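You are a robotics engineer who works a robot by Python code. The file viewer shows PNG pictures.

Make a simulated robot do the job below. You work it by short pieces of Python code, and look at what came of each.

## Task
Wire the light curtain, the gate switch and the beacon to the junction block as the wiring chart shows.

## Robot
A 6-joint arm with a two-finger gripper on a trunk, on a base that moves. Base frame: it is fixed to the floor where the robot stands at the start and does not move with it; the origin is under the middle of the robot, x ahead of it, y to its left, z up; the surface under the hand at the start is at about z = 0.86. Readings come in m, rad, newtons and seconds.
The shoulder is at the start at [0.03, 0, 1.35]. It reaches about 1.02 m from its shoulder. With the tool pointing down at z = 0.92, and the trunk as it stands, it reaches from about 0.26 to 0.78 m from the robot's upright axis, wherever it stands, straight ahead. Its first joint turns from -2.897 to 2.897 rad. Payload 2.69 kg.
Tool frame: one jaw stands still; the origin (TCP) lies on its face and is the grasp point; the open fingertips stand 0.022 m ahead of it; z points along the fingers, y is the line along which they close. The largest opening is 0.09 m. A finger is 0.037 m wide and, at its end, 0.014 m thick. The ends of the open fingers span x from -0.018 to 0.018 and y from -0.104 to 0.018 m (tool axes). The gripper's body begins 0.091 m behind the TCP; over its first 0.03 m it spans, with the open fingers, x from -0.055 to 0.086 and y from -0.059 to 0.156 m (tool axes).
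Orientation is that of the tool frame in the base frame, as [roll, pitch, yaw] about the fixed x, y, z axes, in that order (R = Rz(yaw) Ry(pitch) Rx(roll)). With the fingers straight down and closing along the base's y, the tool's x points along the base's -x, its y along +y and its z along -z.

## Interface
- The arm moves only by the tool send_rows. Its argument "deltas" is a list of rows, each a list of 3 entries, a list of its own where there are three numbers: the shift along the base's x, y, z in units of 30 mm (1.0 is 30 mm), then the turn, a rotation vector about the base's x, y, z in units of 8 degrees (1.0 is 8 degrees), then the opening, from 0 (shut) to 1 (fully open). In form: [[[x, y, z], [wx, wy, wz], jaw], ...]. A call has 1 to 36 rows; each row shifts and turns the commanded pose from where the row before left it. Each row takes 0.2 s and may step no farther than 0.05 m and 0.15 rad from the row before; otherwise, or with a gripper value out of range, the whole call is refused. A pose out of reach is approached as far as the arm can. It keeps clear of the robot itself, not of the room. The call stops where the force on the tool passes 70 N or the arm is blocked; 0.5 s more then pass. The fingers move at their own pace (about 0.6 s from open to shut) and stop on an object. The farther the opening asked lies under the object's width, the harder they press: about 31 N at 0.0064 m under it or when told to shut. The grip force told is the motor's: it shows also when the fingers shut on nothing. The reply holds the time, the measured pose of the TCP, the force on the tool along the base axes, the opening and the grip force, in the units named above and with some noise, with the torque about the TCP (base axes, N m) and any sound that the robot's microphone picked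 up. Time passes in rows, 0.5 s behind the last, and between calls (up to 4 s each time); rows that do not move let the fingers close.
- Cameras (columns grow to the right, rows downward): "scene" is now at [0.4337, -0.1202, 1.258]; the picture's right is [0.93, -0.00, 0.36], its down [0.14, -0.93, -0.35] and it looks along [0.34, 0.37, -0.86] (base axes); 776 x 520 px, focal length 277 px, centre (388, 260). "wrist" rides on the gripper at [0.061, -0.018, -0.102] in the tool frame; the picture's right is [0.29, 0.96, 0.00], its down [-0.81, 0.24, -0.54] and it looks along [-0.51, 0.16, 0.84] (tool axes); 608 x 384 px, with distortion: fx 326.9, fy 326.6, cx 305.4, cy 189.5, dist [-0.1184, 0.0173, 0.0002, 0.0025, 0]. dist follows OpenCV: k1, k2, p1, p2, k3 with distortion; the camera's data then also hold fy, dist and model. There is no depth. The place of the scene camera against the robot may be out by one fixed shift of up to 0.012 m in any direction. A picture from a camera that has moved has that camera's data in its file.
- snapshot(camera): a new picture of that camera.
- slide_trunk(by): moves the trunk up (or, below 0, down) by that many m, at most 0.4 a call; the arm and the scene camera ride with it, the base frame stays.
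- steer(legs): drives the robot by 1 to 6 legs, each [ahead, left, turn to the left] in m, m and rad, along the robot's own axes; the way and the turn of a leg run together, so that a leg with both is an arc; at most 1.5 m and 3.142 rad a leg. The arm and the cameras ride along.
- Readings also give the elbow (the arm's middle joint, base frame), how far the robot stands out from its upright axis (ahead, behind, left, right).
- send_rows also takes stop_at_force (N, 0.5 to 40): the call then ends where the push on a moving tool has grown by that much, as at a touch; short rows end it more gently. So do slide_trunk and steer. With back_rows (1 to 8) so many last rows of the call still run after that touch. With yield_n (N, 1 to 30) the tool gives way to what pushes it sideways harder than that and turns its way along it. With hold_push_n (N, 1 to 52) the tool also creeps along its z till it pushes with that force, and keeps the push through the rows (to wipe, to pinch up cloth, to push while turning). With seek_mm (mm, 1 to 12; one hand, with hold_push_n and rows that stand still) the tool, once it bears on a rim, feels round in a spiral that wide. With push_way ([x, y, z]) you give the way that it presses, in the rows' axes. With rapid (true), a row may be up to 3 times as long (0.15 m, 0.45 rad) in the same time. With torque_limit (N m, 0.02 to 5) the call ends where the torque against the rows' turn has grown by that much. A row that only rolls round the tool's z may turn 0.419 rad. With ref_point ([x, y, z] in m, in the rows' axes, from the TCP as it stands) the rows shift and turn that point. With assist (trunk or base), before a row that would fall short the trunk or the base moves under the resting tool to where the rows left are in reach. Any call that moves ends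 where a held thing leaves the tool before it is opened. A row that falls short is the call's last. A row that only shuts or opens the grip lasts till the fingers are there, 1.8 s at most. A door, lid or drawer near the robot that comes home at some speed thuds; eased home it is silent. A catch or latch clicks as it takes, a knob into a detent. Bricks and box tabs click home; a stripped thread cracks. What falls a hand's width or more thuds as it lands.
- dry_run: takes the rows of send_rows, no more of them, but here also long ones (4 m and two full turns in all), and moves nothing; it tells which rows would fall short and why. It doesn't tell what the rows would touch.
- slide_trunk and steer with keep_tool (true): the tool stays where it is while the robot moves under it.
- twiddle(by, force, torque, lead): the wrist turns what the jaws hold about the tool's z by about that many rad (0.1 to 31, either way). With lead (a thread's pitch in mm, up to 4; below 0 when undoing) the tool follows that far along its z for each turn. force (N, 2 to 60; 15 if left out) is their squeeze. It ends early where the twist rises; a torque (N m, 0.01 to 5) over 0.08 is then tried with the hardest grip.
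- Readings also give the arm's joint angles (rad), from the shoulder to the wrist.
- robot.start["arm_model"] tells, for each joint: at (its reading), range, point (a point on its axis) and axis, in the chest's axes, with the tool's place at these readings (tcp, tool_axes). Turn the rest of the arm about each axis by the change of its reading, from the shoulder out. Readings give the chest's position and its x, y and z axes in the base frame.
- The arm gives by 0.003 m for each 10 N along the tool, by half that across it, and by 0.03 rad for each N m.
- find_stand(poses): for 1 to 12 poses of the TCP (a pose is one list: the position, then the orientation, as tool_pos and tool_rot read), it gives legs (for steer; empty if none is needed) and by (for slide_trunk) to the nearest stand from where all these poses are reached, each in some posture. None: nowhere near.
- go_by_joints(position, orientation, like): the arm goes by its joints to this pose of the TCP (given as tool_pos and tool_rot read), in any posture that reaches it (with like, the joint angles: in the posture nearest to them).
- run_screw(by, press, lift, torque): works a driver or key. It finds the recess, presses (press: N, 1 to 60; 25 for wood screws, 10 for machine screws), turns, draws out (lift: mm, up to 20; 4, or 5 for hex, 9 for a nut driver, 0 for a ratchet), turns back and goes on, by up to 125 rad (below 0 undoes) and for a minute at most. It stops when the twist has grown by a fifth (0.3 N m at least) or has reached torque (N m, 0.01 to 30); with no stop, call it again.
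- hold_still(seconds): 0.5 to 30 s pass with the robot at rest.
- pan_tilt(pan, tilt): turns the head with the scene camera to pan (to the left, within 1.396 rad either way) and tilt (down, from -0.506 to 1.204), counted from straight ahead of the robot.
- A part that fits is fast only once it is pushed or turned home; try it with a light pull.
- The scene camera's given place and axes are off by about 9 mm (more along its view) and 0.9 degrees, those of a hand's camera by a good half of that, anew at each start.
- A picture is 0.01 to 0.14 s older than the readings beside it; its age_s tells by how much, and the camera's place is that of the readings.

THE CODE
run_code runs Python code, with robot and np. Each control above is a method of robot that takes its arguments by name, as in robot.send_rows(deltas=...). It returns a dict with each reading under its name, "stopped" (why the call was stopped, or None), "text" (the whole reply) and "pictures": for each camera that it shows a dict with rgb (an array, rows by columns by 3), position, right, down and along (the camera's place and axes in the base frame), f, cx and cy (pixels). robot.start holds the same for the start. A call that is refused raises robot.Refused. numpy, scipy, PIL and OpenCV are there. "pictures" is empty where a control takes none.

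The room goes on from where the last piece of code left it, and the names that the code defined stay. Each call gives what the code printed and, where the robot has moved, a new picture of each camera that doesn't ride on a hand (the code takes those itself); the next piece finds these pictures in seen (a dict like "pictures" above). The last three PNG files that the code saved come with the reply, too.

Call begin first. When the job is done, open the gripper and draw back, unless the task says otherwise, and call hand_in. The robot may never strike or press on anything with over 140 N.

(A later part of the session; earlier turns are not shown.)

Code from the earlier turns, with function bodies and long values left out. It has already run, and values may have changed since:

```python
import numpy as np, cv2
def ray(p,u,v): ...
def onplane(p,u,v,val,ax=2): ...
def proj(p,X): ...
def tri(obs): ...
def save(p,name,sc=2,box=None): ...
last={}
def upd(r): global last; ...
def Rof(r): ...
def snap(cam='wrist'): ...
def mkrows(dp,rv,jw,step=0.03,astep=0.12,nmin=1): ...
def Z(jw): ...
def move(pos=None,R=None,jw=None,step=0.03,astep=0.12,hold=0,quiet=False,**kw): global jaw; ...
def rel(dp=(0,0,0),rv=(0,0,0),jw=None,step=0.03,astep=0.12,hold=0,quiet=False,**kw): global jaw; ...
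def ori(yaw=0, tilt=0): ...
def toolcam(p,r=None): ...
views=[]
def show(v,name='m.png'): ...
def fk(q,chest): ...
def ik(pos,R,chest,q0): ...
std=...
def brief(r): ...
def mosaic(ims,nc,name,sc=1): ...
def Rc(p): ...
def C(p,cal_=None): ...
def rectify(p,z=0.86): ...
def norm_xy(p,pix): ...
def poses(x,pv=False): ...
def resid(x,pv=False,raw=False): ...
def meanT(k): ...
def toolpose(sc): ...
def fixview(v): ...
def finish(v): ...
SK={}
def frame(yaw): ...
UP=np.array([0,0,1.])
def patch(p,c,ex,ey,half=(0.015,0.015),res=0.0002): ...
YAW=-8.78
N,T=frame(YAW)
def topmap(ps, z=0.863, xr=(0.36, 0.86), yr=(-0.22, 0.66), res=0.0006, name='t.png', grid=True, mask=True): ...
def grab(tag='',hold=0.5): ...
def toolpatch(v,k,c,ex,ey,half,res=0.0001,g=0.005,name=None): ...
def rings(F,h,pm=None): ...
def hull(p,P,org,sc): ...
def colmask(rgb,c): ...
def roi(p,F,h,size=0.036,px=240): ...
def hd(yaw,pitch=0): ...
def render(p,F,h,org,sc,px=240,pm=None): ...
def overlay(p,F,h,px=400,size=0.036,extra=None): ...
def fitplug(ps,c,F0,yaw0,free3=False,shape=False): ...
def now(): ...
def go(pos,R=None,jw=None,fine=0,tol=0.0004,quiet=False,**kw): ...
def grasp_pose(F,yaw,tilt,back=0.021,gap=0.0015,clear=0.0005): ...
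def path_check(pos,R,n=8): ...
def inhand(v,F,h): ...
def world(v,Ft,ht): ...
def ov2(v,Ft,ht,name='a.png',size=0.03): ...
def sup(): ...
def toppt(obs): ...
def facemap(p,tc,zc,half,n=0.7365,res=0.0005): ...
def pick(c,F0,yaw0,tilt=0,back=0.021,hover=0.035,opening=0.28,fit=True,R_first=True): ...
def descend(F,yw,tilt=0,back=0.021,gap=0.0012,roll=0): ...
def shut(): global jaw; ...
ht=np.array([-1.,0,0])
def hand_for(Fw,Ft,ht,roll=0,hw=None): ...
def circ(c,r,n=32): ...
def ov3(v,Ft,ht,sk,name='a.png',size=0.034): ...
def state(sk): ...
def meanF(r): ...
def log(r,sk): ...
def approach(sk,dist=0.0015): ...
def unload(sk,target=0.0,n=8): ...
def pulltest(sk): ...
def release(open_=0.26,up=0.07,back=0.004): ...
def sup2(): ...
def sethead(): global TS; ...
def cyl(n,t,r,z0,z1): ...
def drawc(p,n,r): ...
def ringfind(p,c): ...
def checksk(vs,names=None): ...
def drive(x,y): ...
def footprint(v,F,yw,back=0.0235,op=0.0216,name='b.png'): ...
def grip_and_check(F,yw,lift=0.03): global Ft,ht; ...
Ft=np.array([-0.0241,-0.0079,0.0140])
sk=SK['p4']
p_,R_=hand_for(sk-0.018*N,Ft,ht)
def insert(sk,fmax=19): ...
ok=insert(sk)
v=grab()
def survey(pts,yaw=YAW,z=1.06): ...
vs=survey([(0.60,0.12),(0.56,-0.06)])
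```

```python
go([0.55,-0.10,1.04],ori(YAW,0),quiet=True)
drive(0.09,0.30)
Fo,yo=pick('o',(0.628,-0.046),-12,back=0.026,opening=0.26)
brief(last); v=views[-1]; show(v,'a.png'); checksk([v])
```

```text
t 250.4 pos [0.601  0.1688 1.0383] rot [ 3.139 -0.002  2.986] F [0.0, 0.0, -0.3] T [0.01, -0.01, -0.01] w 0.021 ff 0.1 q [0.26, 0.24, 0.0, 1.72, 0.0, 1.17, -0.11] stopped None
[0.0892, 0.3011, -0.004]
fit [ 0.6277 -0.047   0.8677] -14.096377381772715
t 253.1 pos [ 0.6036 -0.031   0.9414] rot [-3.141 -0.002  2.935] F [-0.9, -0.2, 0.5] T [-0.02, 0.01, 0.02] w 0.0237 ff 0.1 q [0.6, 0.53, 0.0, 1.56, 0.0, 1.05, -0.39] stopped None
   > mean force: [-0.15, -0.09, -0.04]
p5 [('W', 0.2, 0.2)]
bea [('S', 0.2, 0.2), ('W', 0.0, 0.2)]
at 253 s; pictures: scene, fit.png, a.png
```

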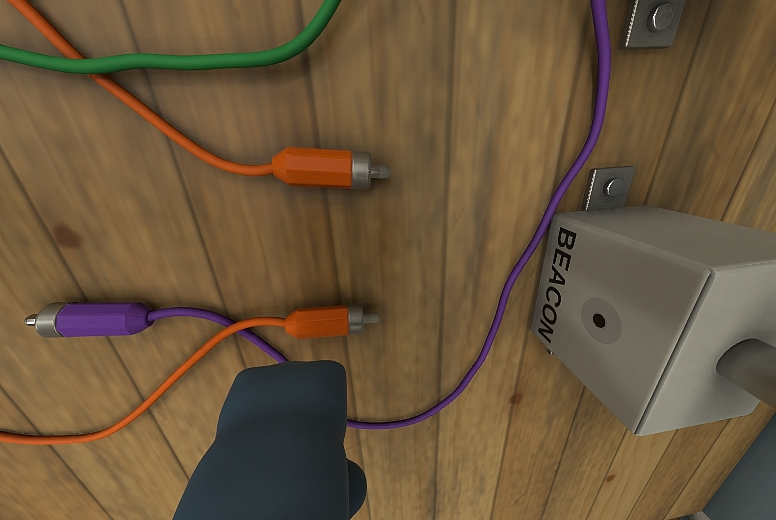

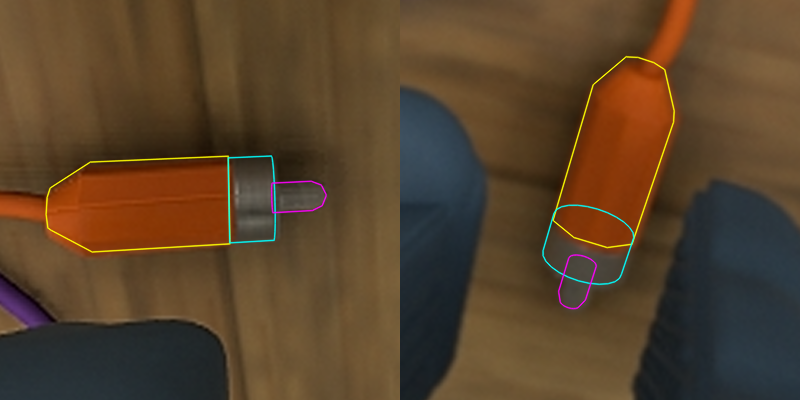

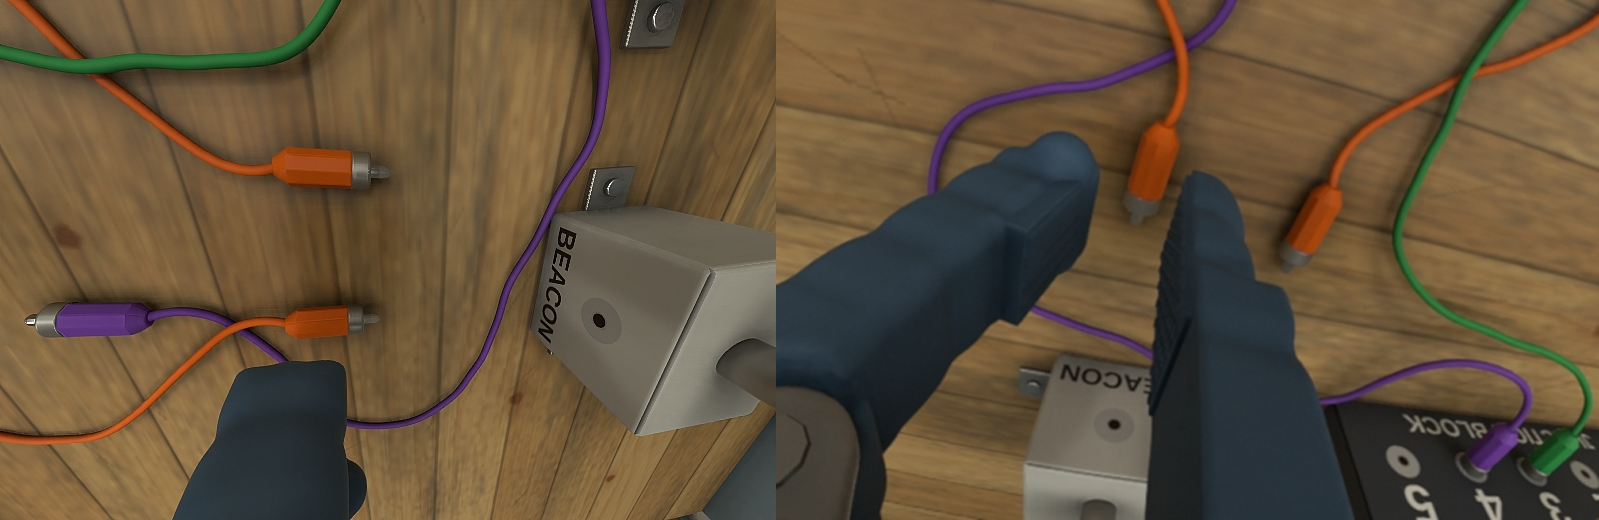

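```python
rel(jw=0.225,hold=2,quiet=True)
gp,gR=descend(Fo,yo,back=0.025)
P,Q=now()
if P[2]-gp[2]<0.001: v=grip_and_check(Fo,yo)
else: v=grab(); show(v,'b.png')
```

```text
t 259.0 pos [ 0.6056 -0.0333  0.8868] rot [ 3.135 -0.004  2.898] F [-0.6, -0.7, -0.2] T [-0.01, -0.02, 0.0] w 0.0204 ff 0.0 q [0.6, 0.6, 0.0, 1.6, 0.0, 0.94, -0.36] stopped None
   err mm [ 0.  -0.2  0.4] deg [0.36 0.1  0.11]
touch [-0.0128  0.232  -0.1963]
t 262.6 pos [ 0.6056 -0.0325  0.8828] rot [ 3.135 -0.004  2.898] F [-1.0, -0.8, 2.9] T [-0.01, 0.0, -0.05] w 0.0127 ff 31.3 q [0.6, 0.61, 0.0, 1.6, 0.0, 0.94, -0.36] stopped None
   > mean force: [-0.59, -0.2, 1.57]
t 264.6 pos [ 0.6055 -0.0336  0.9116] rot [ 3.135 -0.004  2.898] F [-0.2, -0.1, -0.2] T [-0.02, 0.03, 0.02] w 0.0127 ff 30.4 q [0.6, 0.57, 0.0, 1.58, 0.0, 1.0, -0.36] stopped None
raw [-0.025  -0.009   0.0145] [-1.     -0.0017 -0.0046]
at 265 s; pictures: scene, b.png, a.png
```

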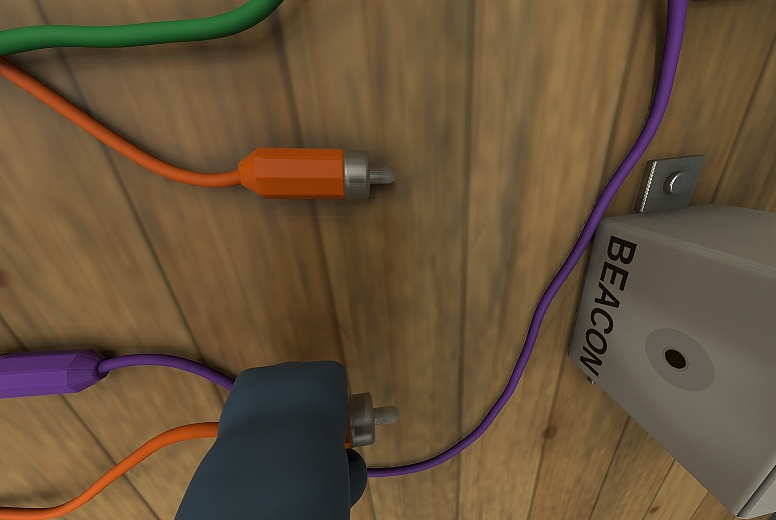

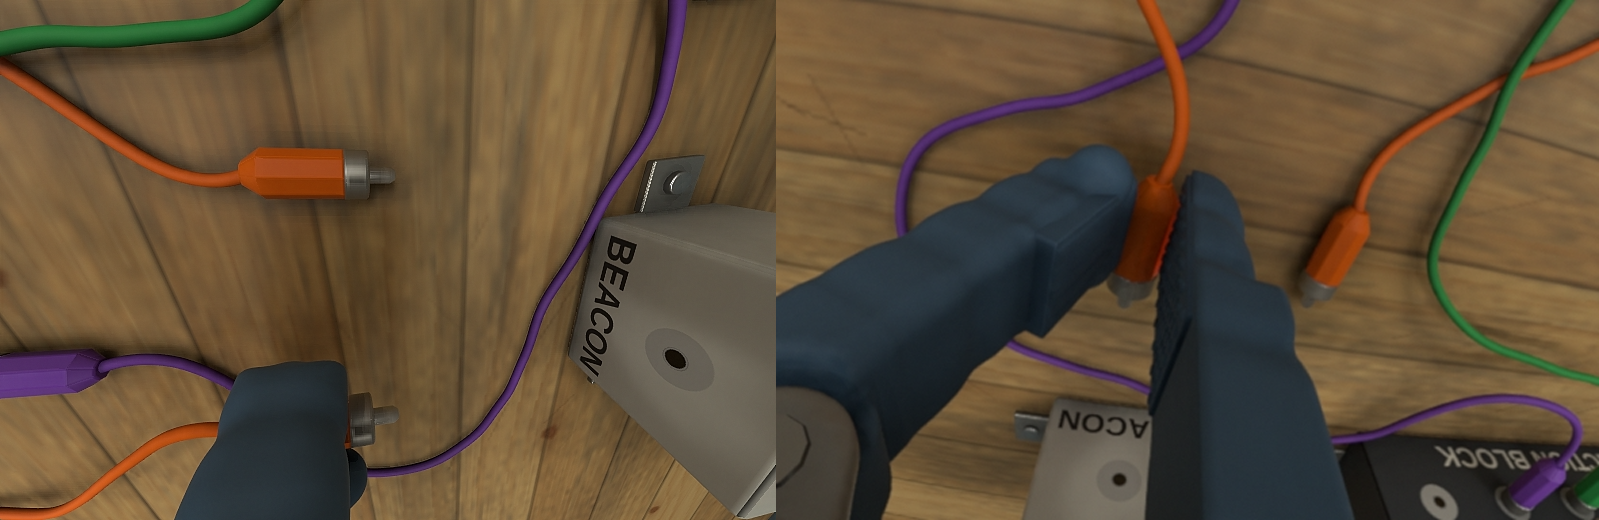

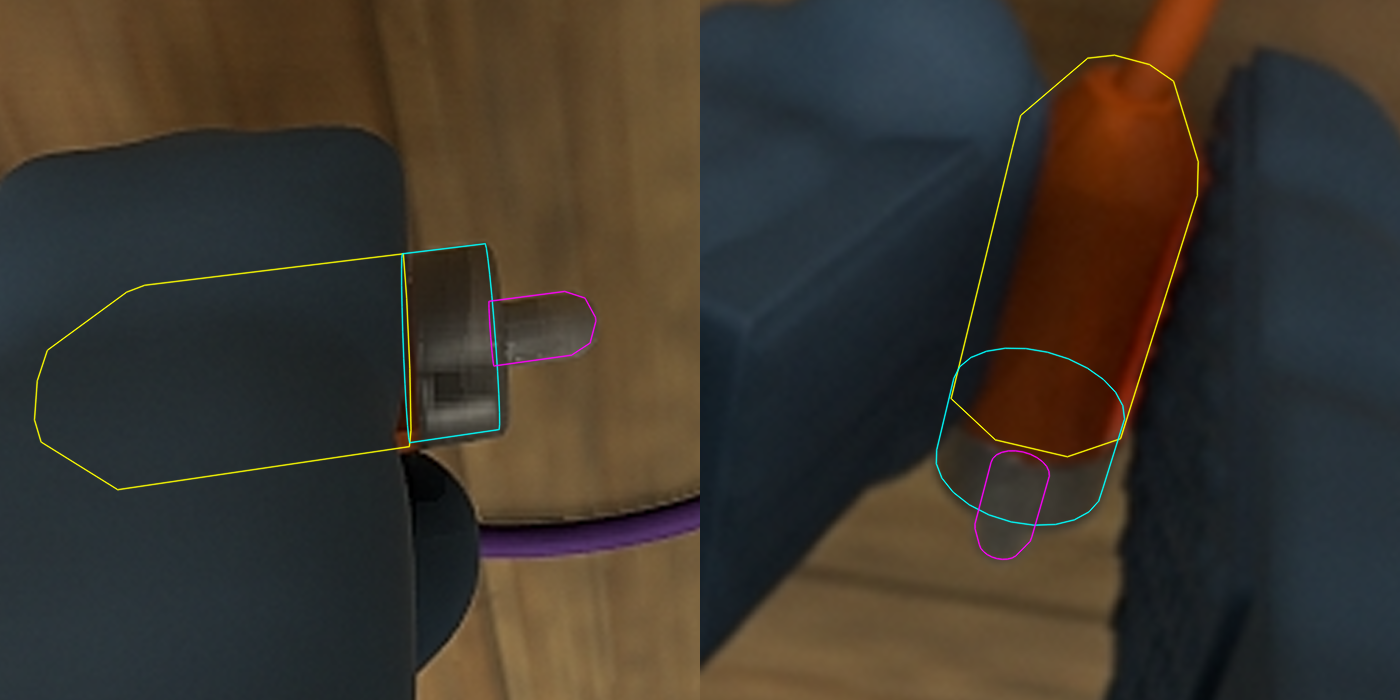

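```python
Ft=np.array([-0.0255,-0.0079,0.0139])
r=upd(robot.slide_trunk(by=0.14,keep_tool=True)); brief(r)
Ry=ori(YAW,0)
for pt in [(0.55,-0.04,0.99),(0.49,-0.02,1.10),(0.50,0.08,1.22)]:
    go(pt,Ry,step=0.015)
v=grab(); show(v,'a.png')
go((0.58,0.22,1.28),Ry,step=0.015)
v=grab(); show(v,'b.png')
```

```text
t 267.9 pos [ 0.6056 -0.0333  0.9114] rot [ 3.134 -0.006  2.897] F [-0.5, -0.4, 0.1] T [-0.04, -0.02, 0.04] w 0.0127 ff 30.7 q [0.6, 0.77, 0.0, 1.65, 0.01, 0.73, -0.36] stopped None
t 269.7 pos [ 0.5493 -0.0403  0.9907] rot [-3.137 -0.005  2.986] F [-0.7, 0.1, 0.2] T [0.04, 0.03, 0.01] w 0.0127 ff 30.9 q [0.67, 0.56, 0.0, 1.78, -0.0, 0.79, -0.51] stopped None
   err mm [-0.2  0.4  0.5] deg [-0.08  0.18 -0.12]
t 271.9 pos [ 0.4918 -0.0187  1.1008] rot [-3.139 -0.003  2.985] F [0.2, -0.2, -0.4] T [0.0, 0.01, -0.03] w 0.0127 ff 30.4 q [0.71, 0.3, 0.0, 1.88, -0.0, 0.97, -0.55] stopped None
   err mm [1.5 0.4 0.7] deg [-0.06  0.14 -0.14]
t 274.8 pos [0.501  0.0783 1.2186] rot [3.135 0.005 2.994] F [-0.1, 0.3, -0.9] T [-0.01, 0.01, -0.02] w 0.0127 ff 31.0 q [0.53, 0.08, 0.0, 1.83, 0.01, 1.23, -0.38] stopped None
   err mm [ 0.1 -1.2 -0.7] deg [ 0.24 -0.38  0.29]
t 278.7 pos [0.5786 0.2189 1.2798] rot [-3.141  0.001  2.993] F [-0.7, 0.9, 0.6] T [0.05, -0.01, -0.02] w 0.0127 ff 30.7 q [0.17, 0.12, 0.0, 1.61, -0.0, 1.41, -0.02] stopped None
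   err mm [-0.6 -0.6  0.2] deg [-0.07 -0.12  0.2 ]
at 279 s; pictures: scene, a.png, b.png
```

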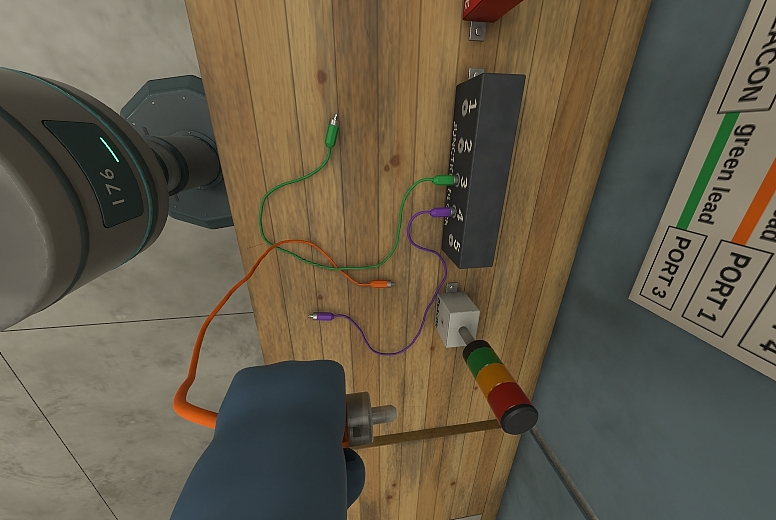

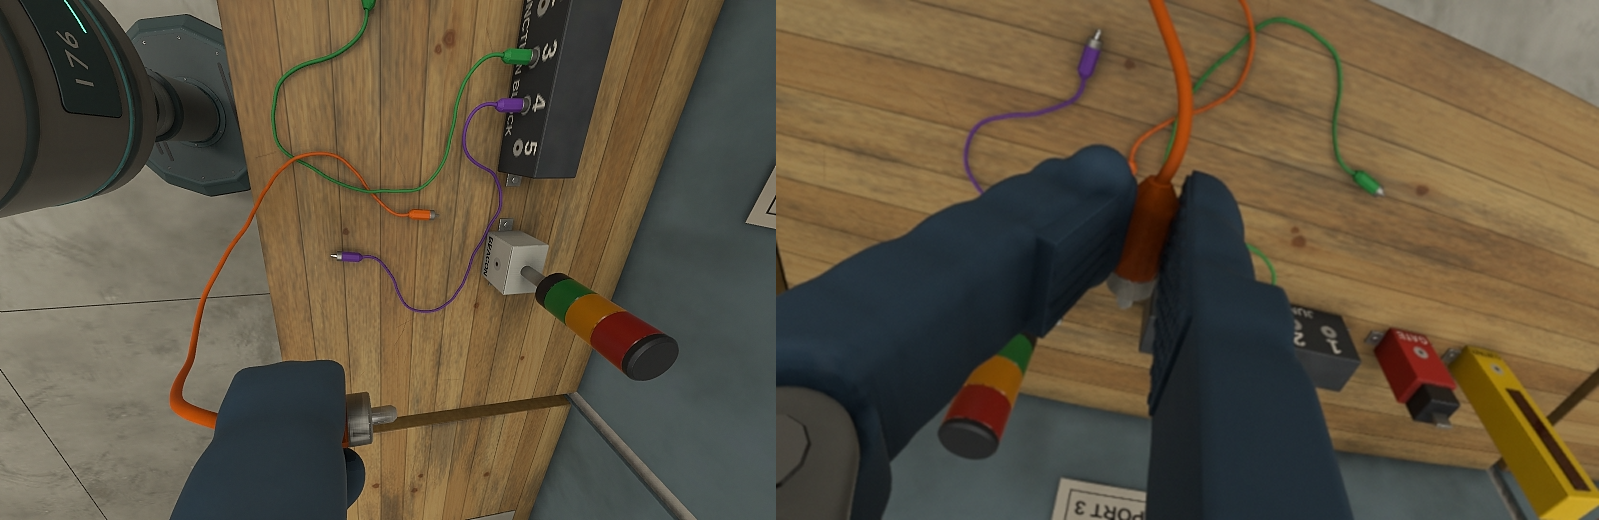

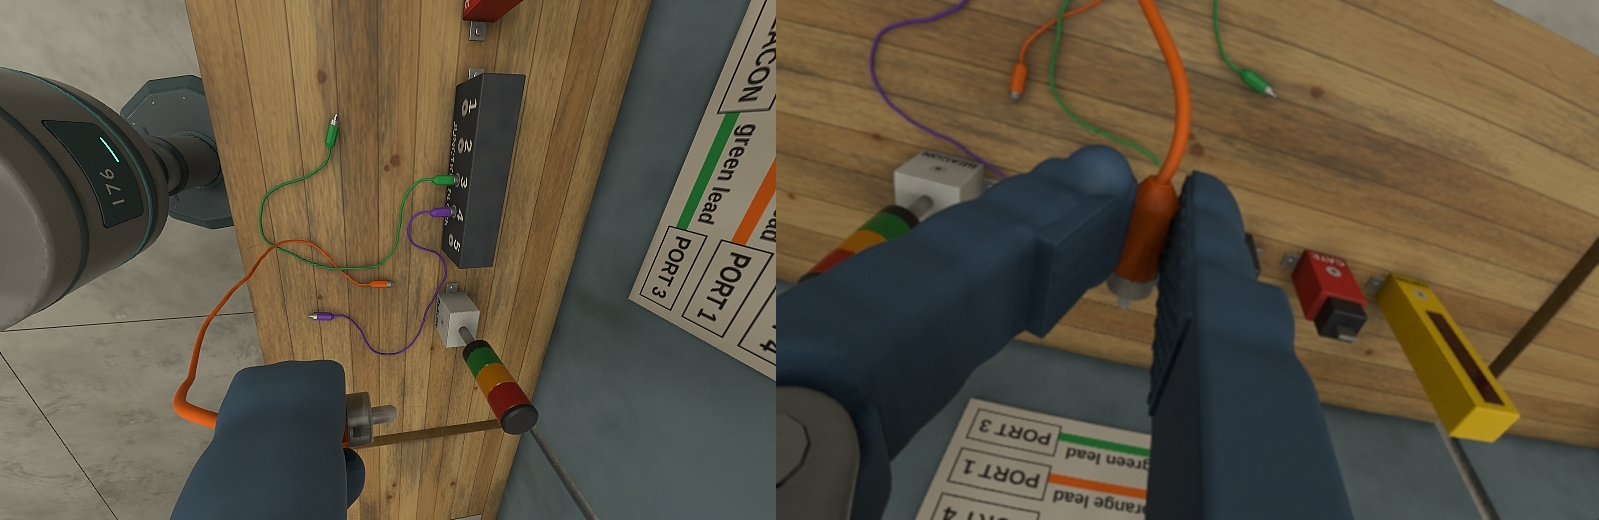

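```python
go((0.68,0.45,1.24),Ry,step=0.012)
v=grab(); a=v['s']['rgb']
go((0.69,0.55,1.21),Ry,step=0.01)
v=grab(); show(v,'a.png')
go((0.69,0.63,1.19),Ry,step=0.008)
v=grab(); show(v,'b.png')
```

```text
t 284.8 pos [0.681  0.4511 1.2382] rot [-3.136  0.     2.982] F [0.0, -0.1, -0.7] T [0.01, 0.01, -0.01] w 0.0127 ff 31.9 q [-0.26, 0.42, 0.0, 1.3, -0.0, 1.42, 0.43] stopped None
   err mm [ 1.3  1.5 -1. ] deg [-0.26  0.02 -0.3 ]
t 288.0 pos [0.6897 0.5499 1.2115] rot [-3.141 -0.001  2.992] F [-0.1, 0.3, 0.8] T [0.01, -0.03, 0.02] w 0.0127 ff 30.8 q [-0.41, 0.54, 0.0, 1.18, 0.0, 1.42, 0.56] stopped None
   err mm [ 0.4 -0.4  1.7] deg [0.08 0.02 0.22]
t 291.5 pos [0.6901 0.6297 1.1893] rot [-3.139 -0.002  2.983] F [-0.4, -0.2, 0.9] T [-0.01, 0.0, -0.05] w 0.0127 ff 31.0 q [-0.52, 0.66, 0.0, 1.04, 0.0, 1.44, 0.68] stopped None
   err mm [ 0.3  0.1 -0.6] deg [-0.05  0.06 -0.28]
at 292 s; pictures: scene, a.png, b.png
```

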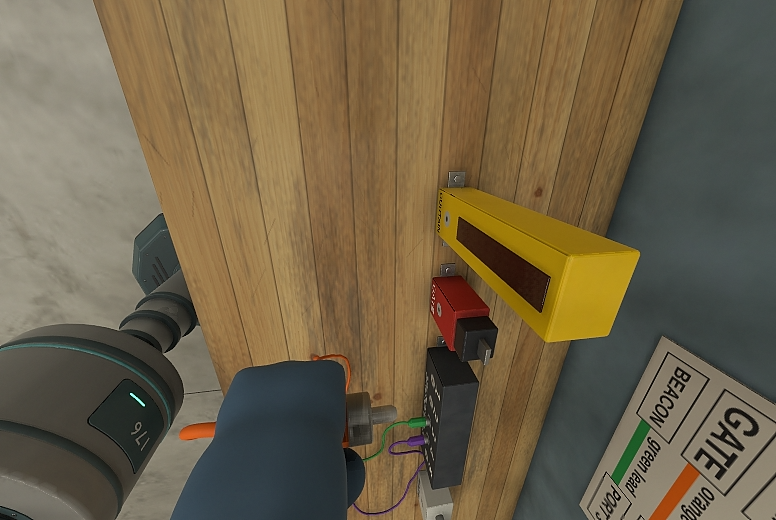

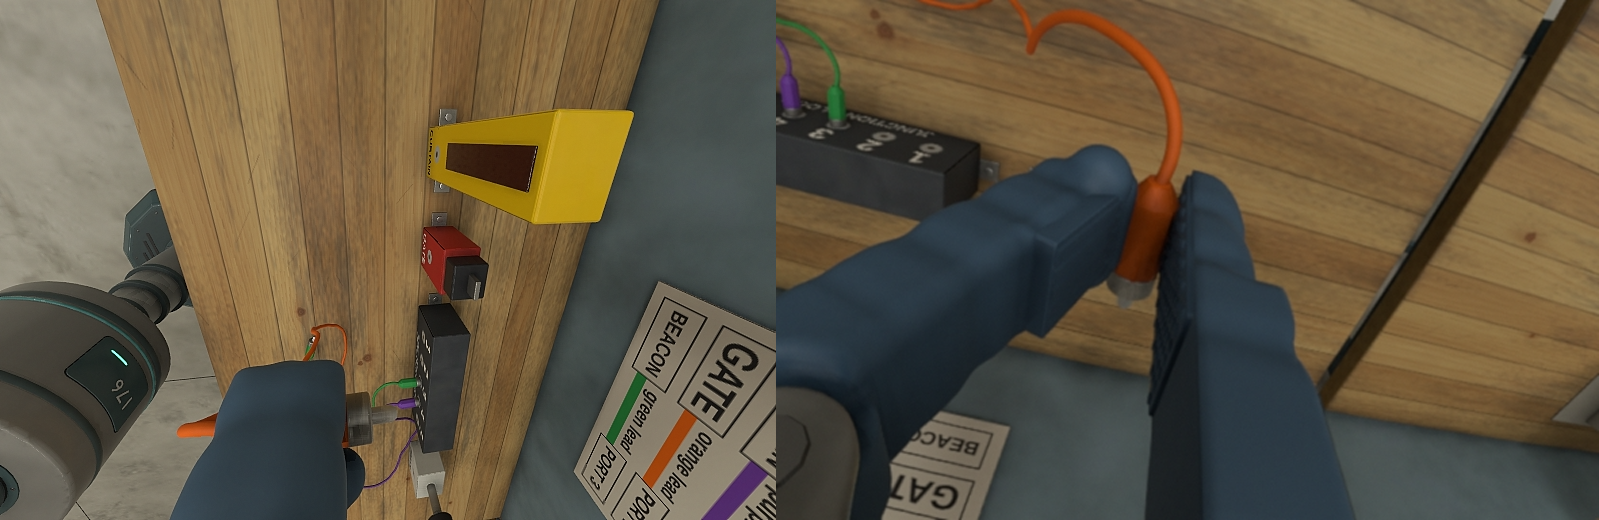

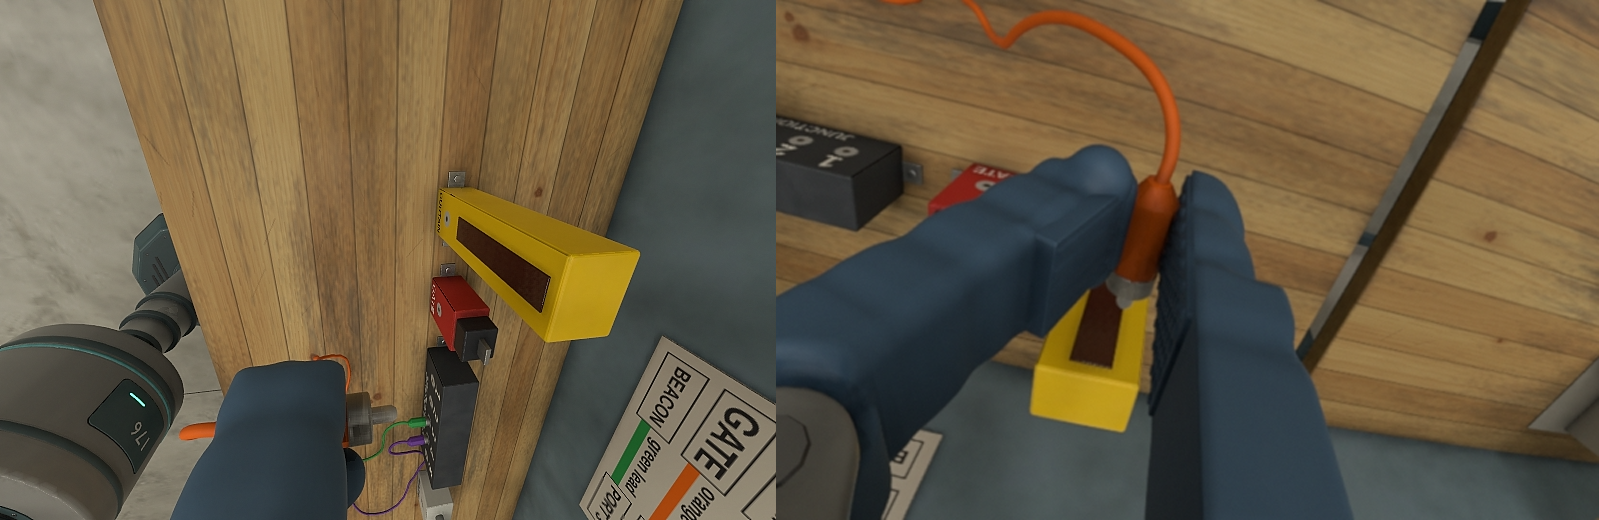

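```python
go((0.69,0.63,1.19),ori(-55,10),astep=0.08)
v=grab(); show(v,'a.png'); save(v['w'],'b.png',2.5)
```

```text
t 294.7 pos [0.6903 0.6295 1.1891] rot [-3.14   0.173  2.187] F [0.1, 0.8, -0.9] T [-0.02, 0.0, 0.01] w 0.0127 ff 30.3 q [-0.59, 0.65, 0.0, 1.07, -0.18, 1.42, 1.57] stopped None
   err mm [0.3 0.1 0.4] deg [-0.01  0.03  0.39]
at 295 s; pictures: scene, a.png, b.png
```

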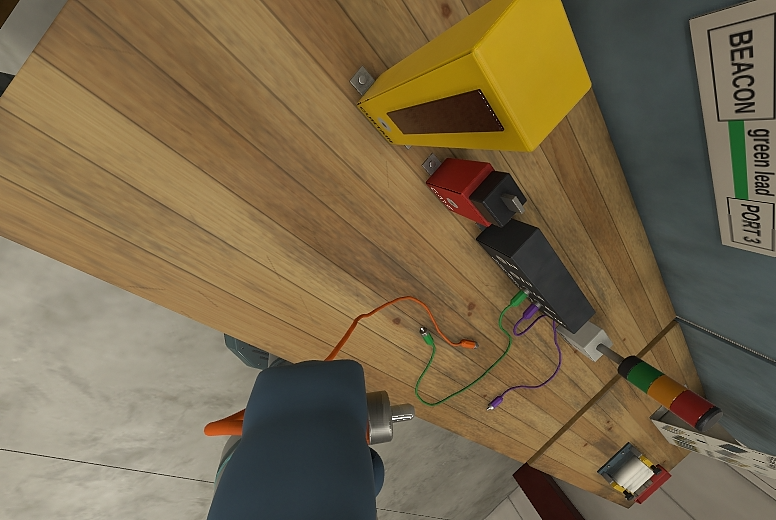

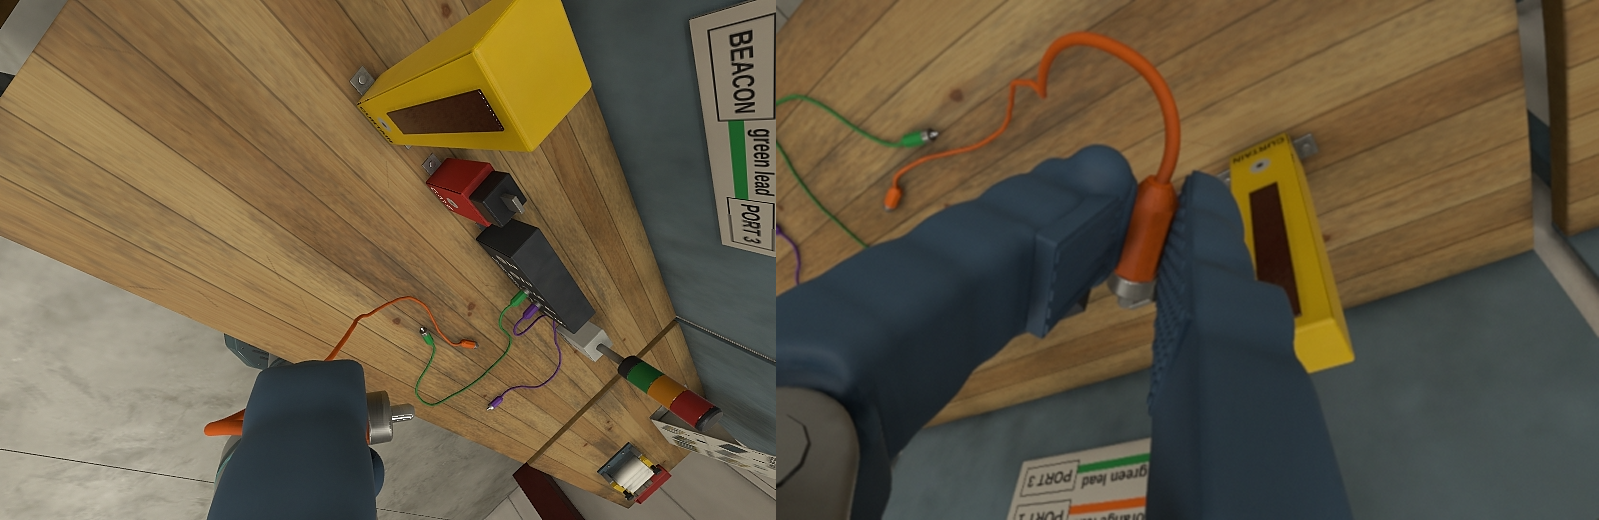

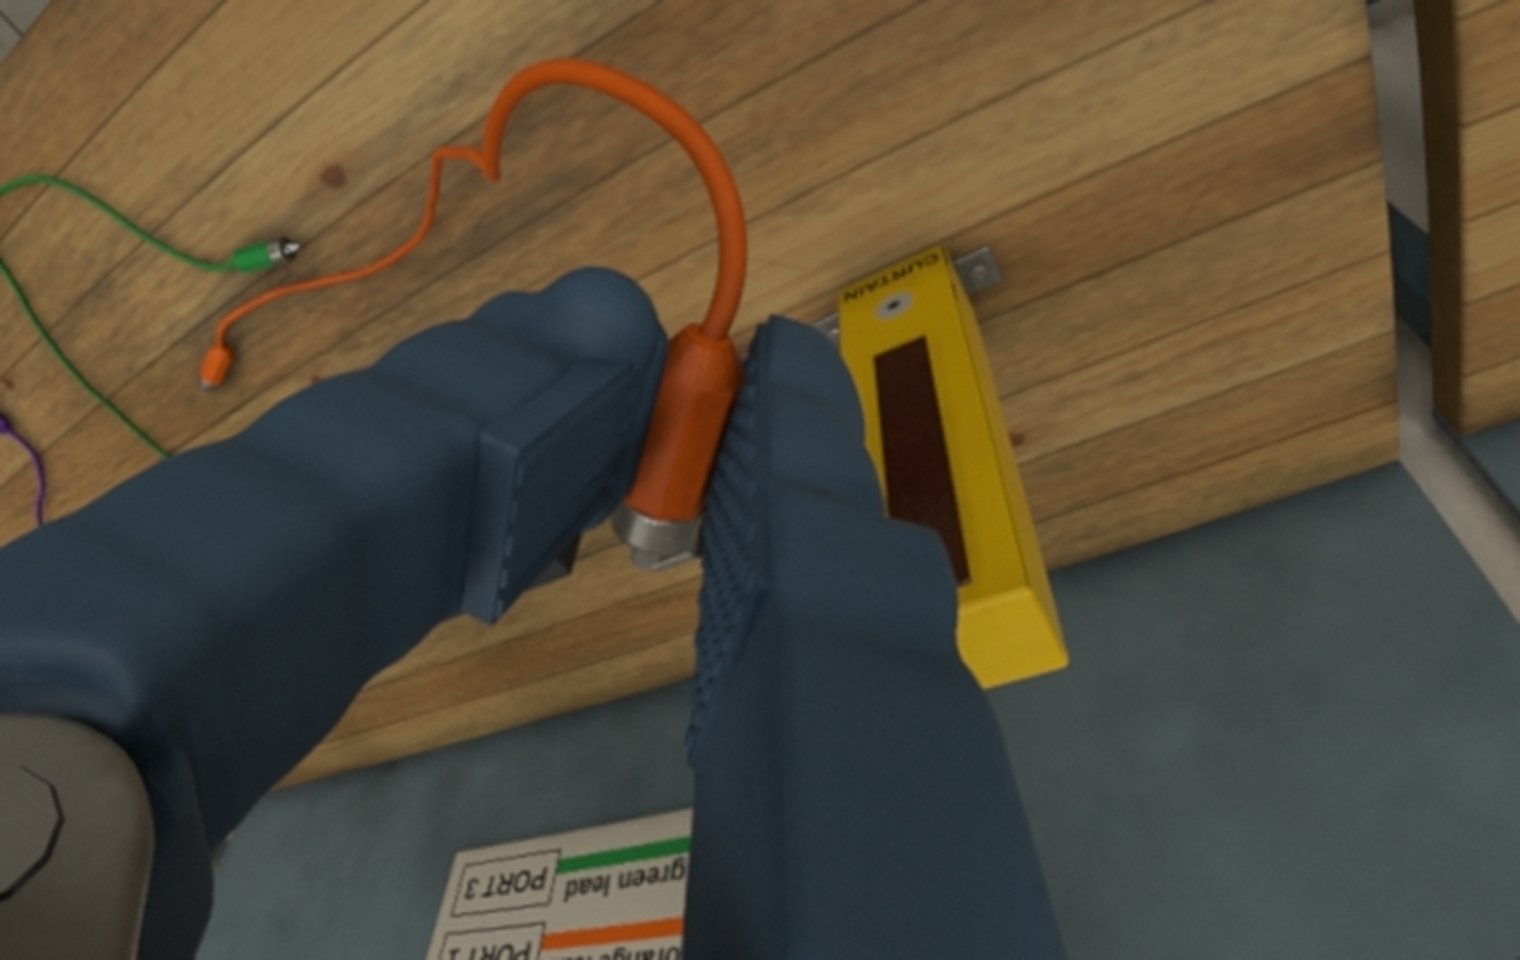

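```python
for o in ([(views[3]['S'],671,155),(views[5]['S'],487/0.7,101/0.7)],[(views[3]['S'],655,199),(views[5]['S'],478/0.7,129/0.7)]):
    X,e=tri(o); print('key',round(X@N-SK['gate']@N,4),round((X-SK['gate'])@T,4),round(X[2],4),np.round(e,4))
go((0.62,0.60,1.07),ori(-25,0),step=0.012)
go((0.66,0.57,0.98),ori(YAW,0),step=0.012)
va=grab(); show(va,'a.png')
sk=SK['gate']
p_,R_=hand_for(sk-0.08*N+0.02*UP+0.02*T,Ft,ht,roll=20); path_check(p_,R_,3); go(p_,R_,step=0.012,stop_at_force=6)
vb=grab(); show(vb,'b.png'); checksk([va,vb])
```

```text
key 0.0295 0.0117 1.0088 [0. 0.]
key 0.0116 -0.0102 1.0134 [0.0004 0.0004]
t 298.3 pos [0.6197 0.5996 1.0692] rot [-3.141 -0.003  2.703] F [0.4, -0.6, 0.7] T [0.04, 0.02, 0.0] w 0.0127 ff 30.8 q [-0.54, 0.53, 0.0, 1.59, 0.0, 1.02, 0.98] stopped None
   err mm [-1.3 -0.2 -0.3] deg [-0.05  0.07 -0.07]
t 300.6 pos [0.6603 0.569  0.9797] rot [ 3.141 -0.001  2.984] F [-0.3, 0.2, 0.0] T [0.0, 0.06, 0.0] w 0.0127 ff 30.9 q [-0.46, 0.69, 0.0, 1.58, 0.0, 0.87, 0.62] stopped None
   err mm [ 0.4 -0.1 -0.1] deg [ 0.07  0.02 -0.23]
    [-0.37  0.7   0.    1.61  0.15  0.77  0.42] 0.0
    [-0.28  0.72  0.    1.63  0.33  0.72  0.19] 0.0
    [-0.19  0.76  0.    1.63  0.53  0.7  -0.06] 0.0
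t 305.7 pos [0.7142 0.4935 0.9415] rot [2.793 0.001 2.987] F [-0.3, 0.4, -0.2] T [-0.03, 0.0, 0.01] w 0.0127 ff 31.1 q [-0.19, 0.75, 0.0, 1.64, 0.52, 0.7, -0.05] stopped None
   err mm [0.4 1.4 0.7] deg [ 0.05 -0.13 -0.01]
gate [('S', -0.2, 0.2), ('S', -0.2, 0.2), ('W', -0.2, 0.2)]
cur [('S', 0.0, 0.0), ('S', 0.0, -0.2)]
at 306 s; pictures: scene, a.png, b.png
```

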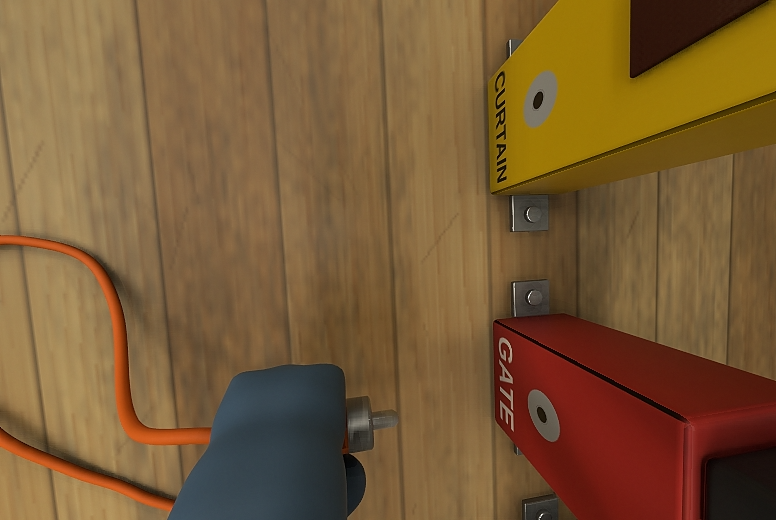

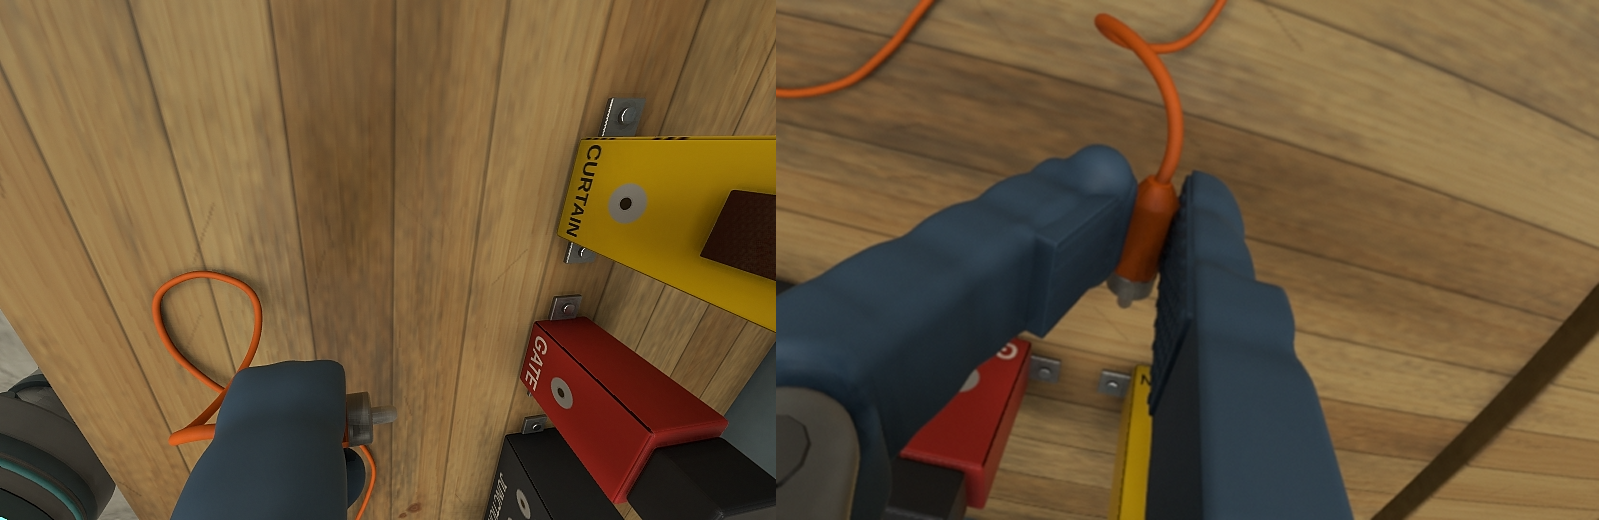

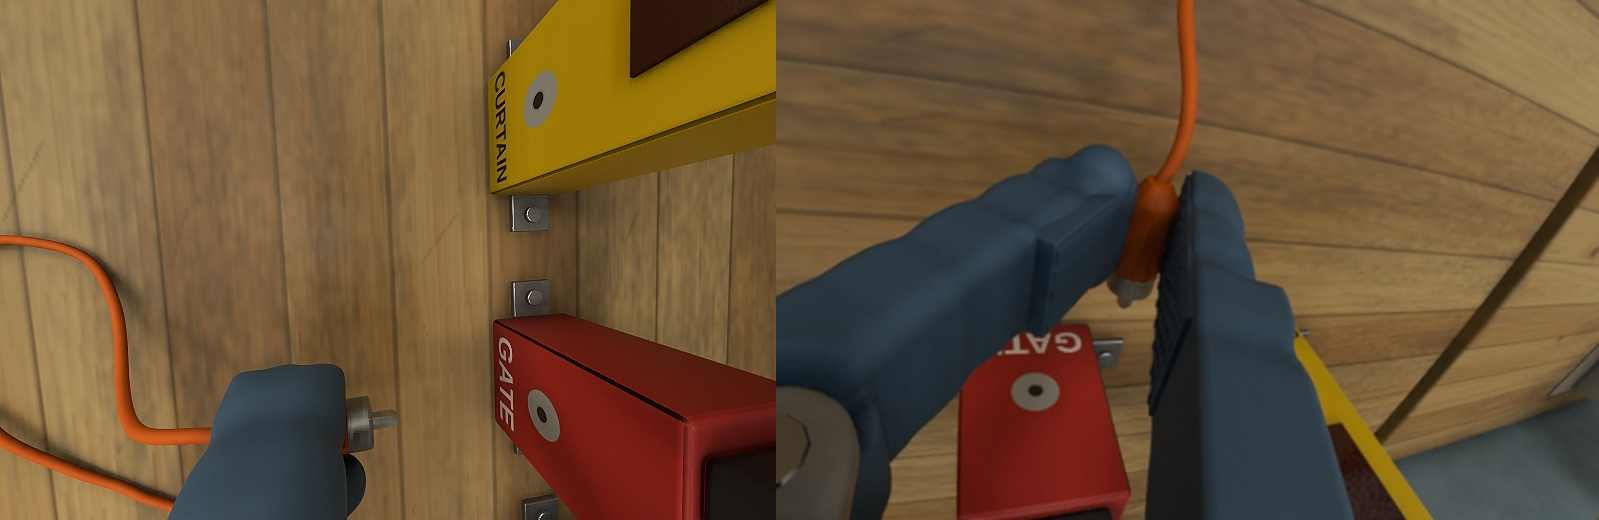

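```python
p_,R_=hand_for(sk-0.045*N,Ft,ht,roll=20); go(p_,R_,step=0.008,stop_at_force=4)
p_,R_=hand_for(sk-0.018*N,Ft,ht,roll=20); go(p_,R_,fine=2,step=0.004,stop_at_force=4)
v=grab(); show(v,'c.png'); ov3(v,Ft,ht,sk)
```

```text
t 308.5 pos [0.7449 0.4674 0.9206] rot [ 2.793 -0.001  2.987] F [-0.2, -0.5, -0.8] T [0.04, -0.01, 0.0] w 0.0127 ff 31.3 q [-0.14, 0.83, 0.0, 1.54, 0.51, 0.73, -0.09] stopped None
   err mm [-0.3 -0.9 -0.2] deg [ 0.05 -0.1   0.01]
t 310.5 pos [0.7733 0.4636 0.9203] rot [2.793 0.001 2.987] F [0.3, -0.2, 0.6] T [0.06, 0.0, 0.01] w 0.0127 ff 31.0 q [-0.13, 0.88, 0.0, 1.43, 0.48, 0.79, -0.05] stopped None
   err mm [-0.  -0.1 -0.1] deg [ 0.03 -0.13 -0.01]
tip-socket n,t,z mm [-7.88 -0.12 -0.02] axis err deg [0.   0.11]
at 311 s; pictures: scene, c.png, a.png
```

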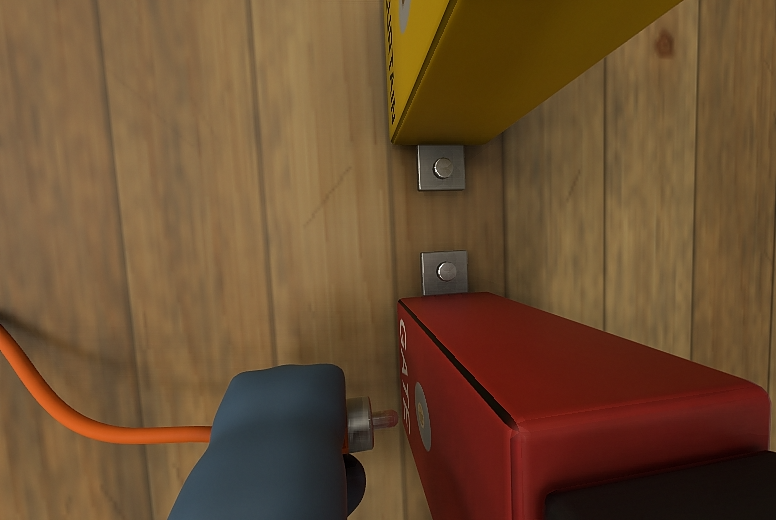

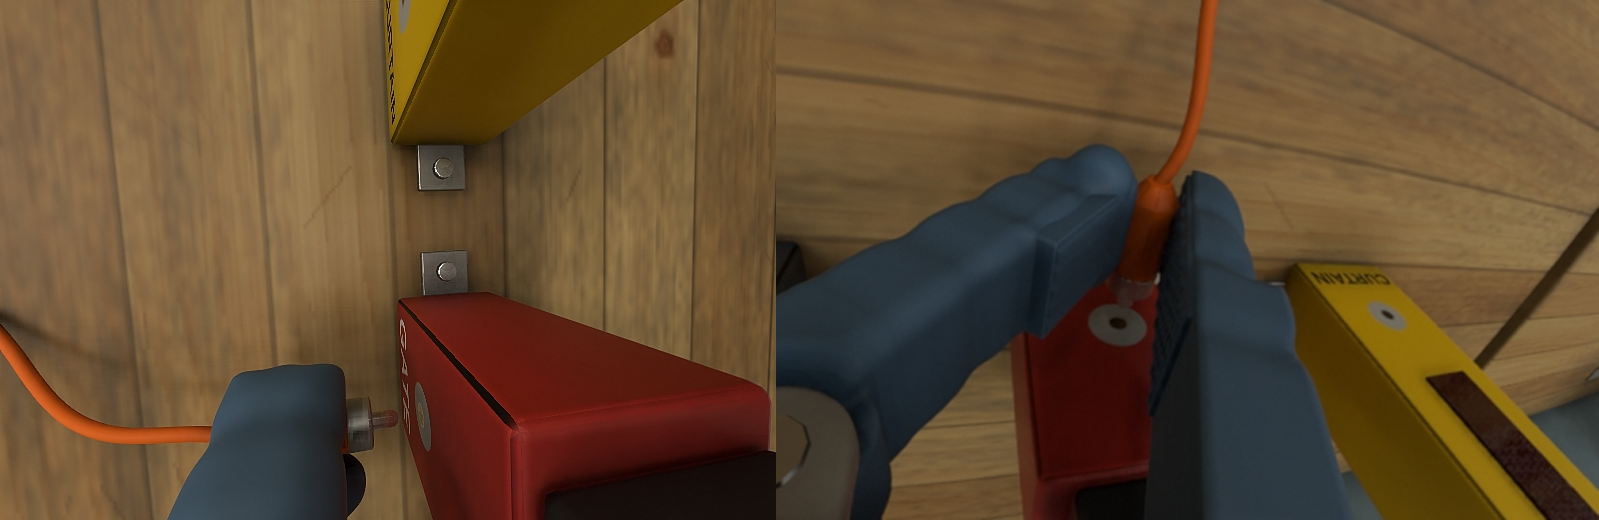

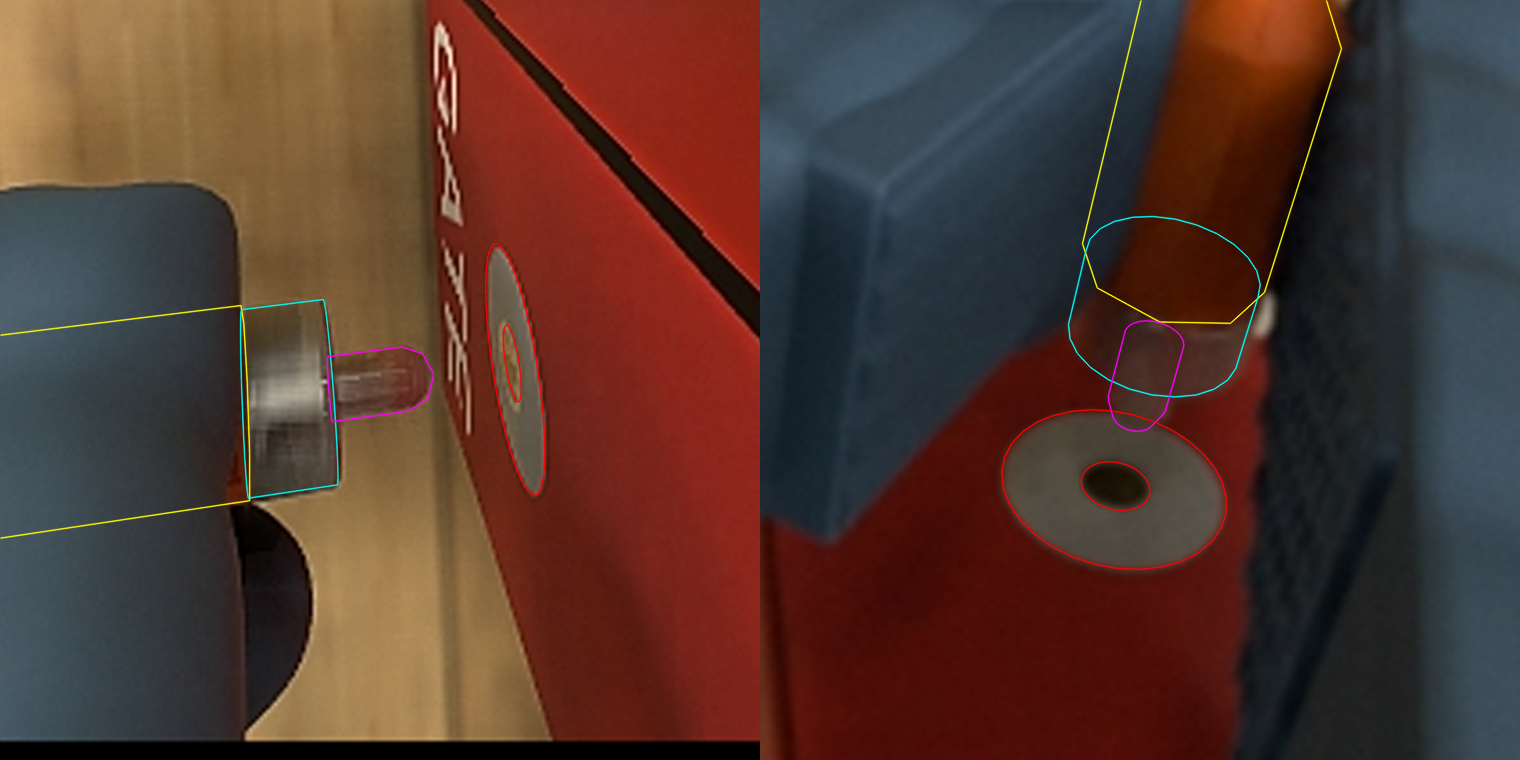

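```python
def log(r,sk):
    f=meanF(r); tq=np.array(r['ft_torque']); ex=[l for l in r['text'].split('\n') if not l.startswith(std+('mean force',))]
    print('tip',(state(sk)*1000).round(1),'F ntz',np.array([f@N,f@T,f[2]]).round(1),'Tq',np.array([tq@N,tq@T,tq[2]]).round(2),'w',r['grip_width'],ex)
def offtip(r):
    # torque left over when the force is taken to act at the pin
    P,Q=now(); f=meanF(r); return np.linalg.norm(np.array(r['ft_torque'])-np.cross(Q.apply(Ft),f))
def insert(sk,fmax=18):
    approach(sk-UP*0.0001)
    snapd=False; f=np.zeros(3)
    for i in range(16):
        lat=(T*(f@T)+UP*f[2])*0.00012
        d=state(sk)[0]
        r=rel(N*(0.002 if d<0.007 else 0.0012)+lat,step=0.001,hold=3,quiet=True,stop_at_force=12); log(r,sk)
        f=meanF(r); d=state(sk)[0]; snapd|=('snap' in r['text'])
        if f@N<-14 and d<0.003: print('BLOCKED'); return False
        if offtip(r)>0.4: print('OFF-TIP CONTACT',offtip(r)); return False
        if f@N<-fmax: break
    print('snap heard' if snapd else 'no snap',round(d*1000,1)); return snapd
ok=insert(sk)
v=grab(); ov3(v,Ft,ht,None)
if ok: pulltest(sk)
```

```text
tip [-1.3 -0.5  0.2] F ntz [ 0.1  0.1 -0.5] Tq [0. 0. 0.] w 0.0127 []
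tip [-1.4  0.4 -0.2] F ntz [0.1 0.5 0.1] Tq [0.03 0.03 0.  ] w 0.0118 []
tip [-1.4  0.3 -0.2] F ntz [-0.2  0.2 -0.2] Tq [ 0.01 -0.01  0.02] w 0.0118 []
tip [0.3 0.9 0.6] F ntz [-0.4 -1.1  0.2] Tq [-0.43  0.2  -0.26] w 0.0123 []
OFF-TIP CONTACT 0.5070596076733871
at 317 s; pictures: scene, a.png
```

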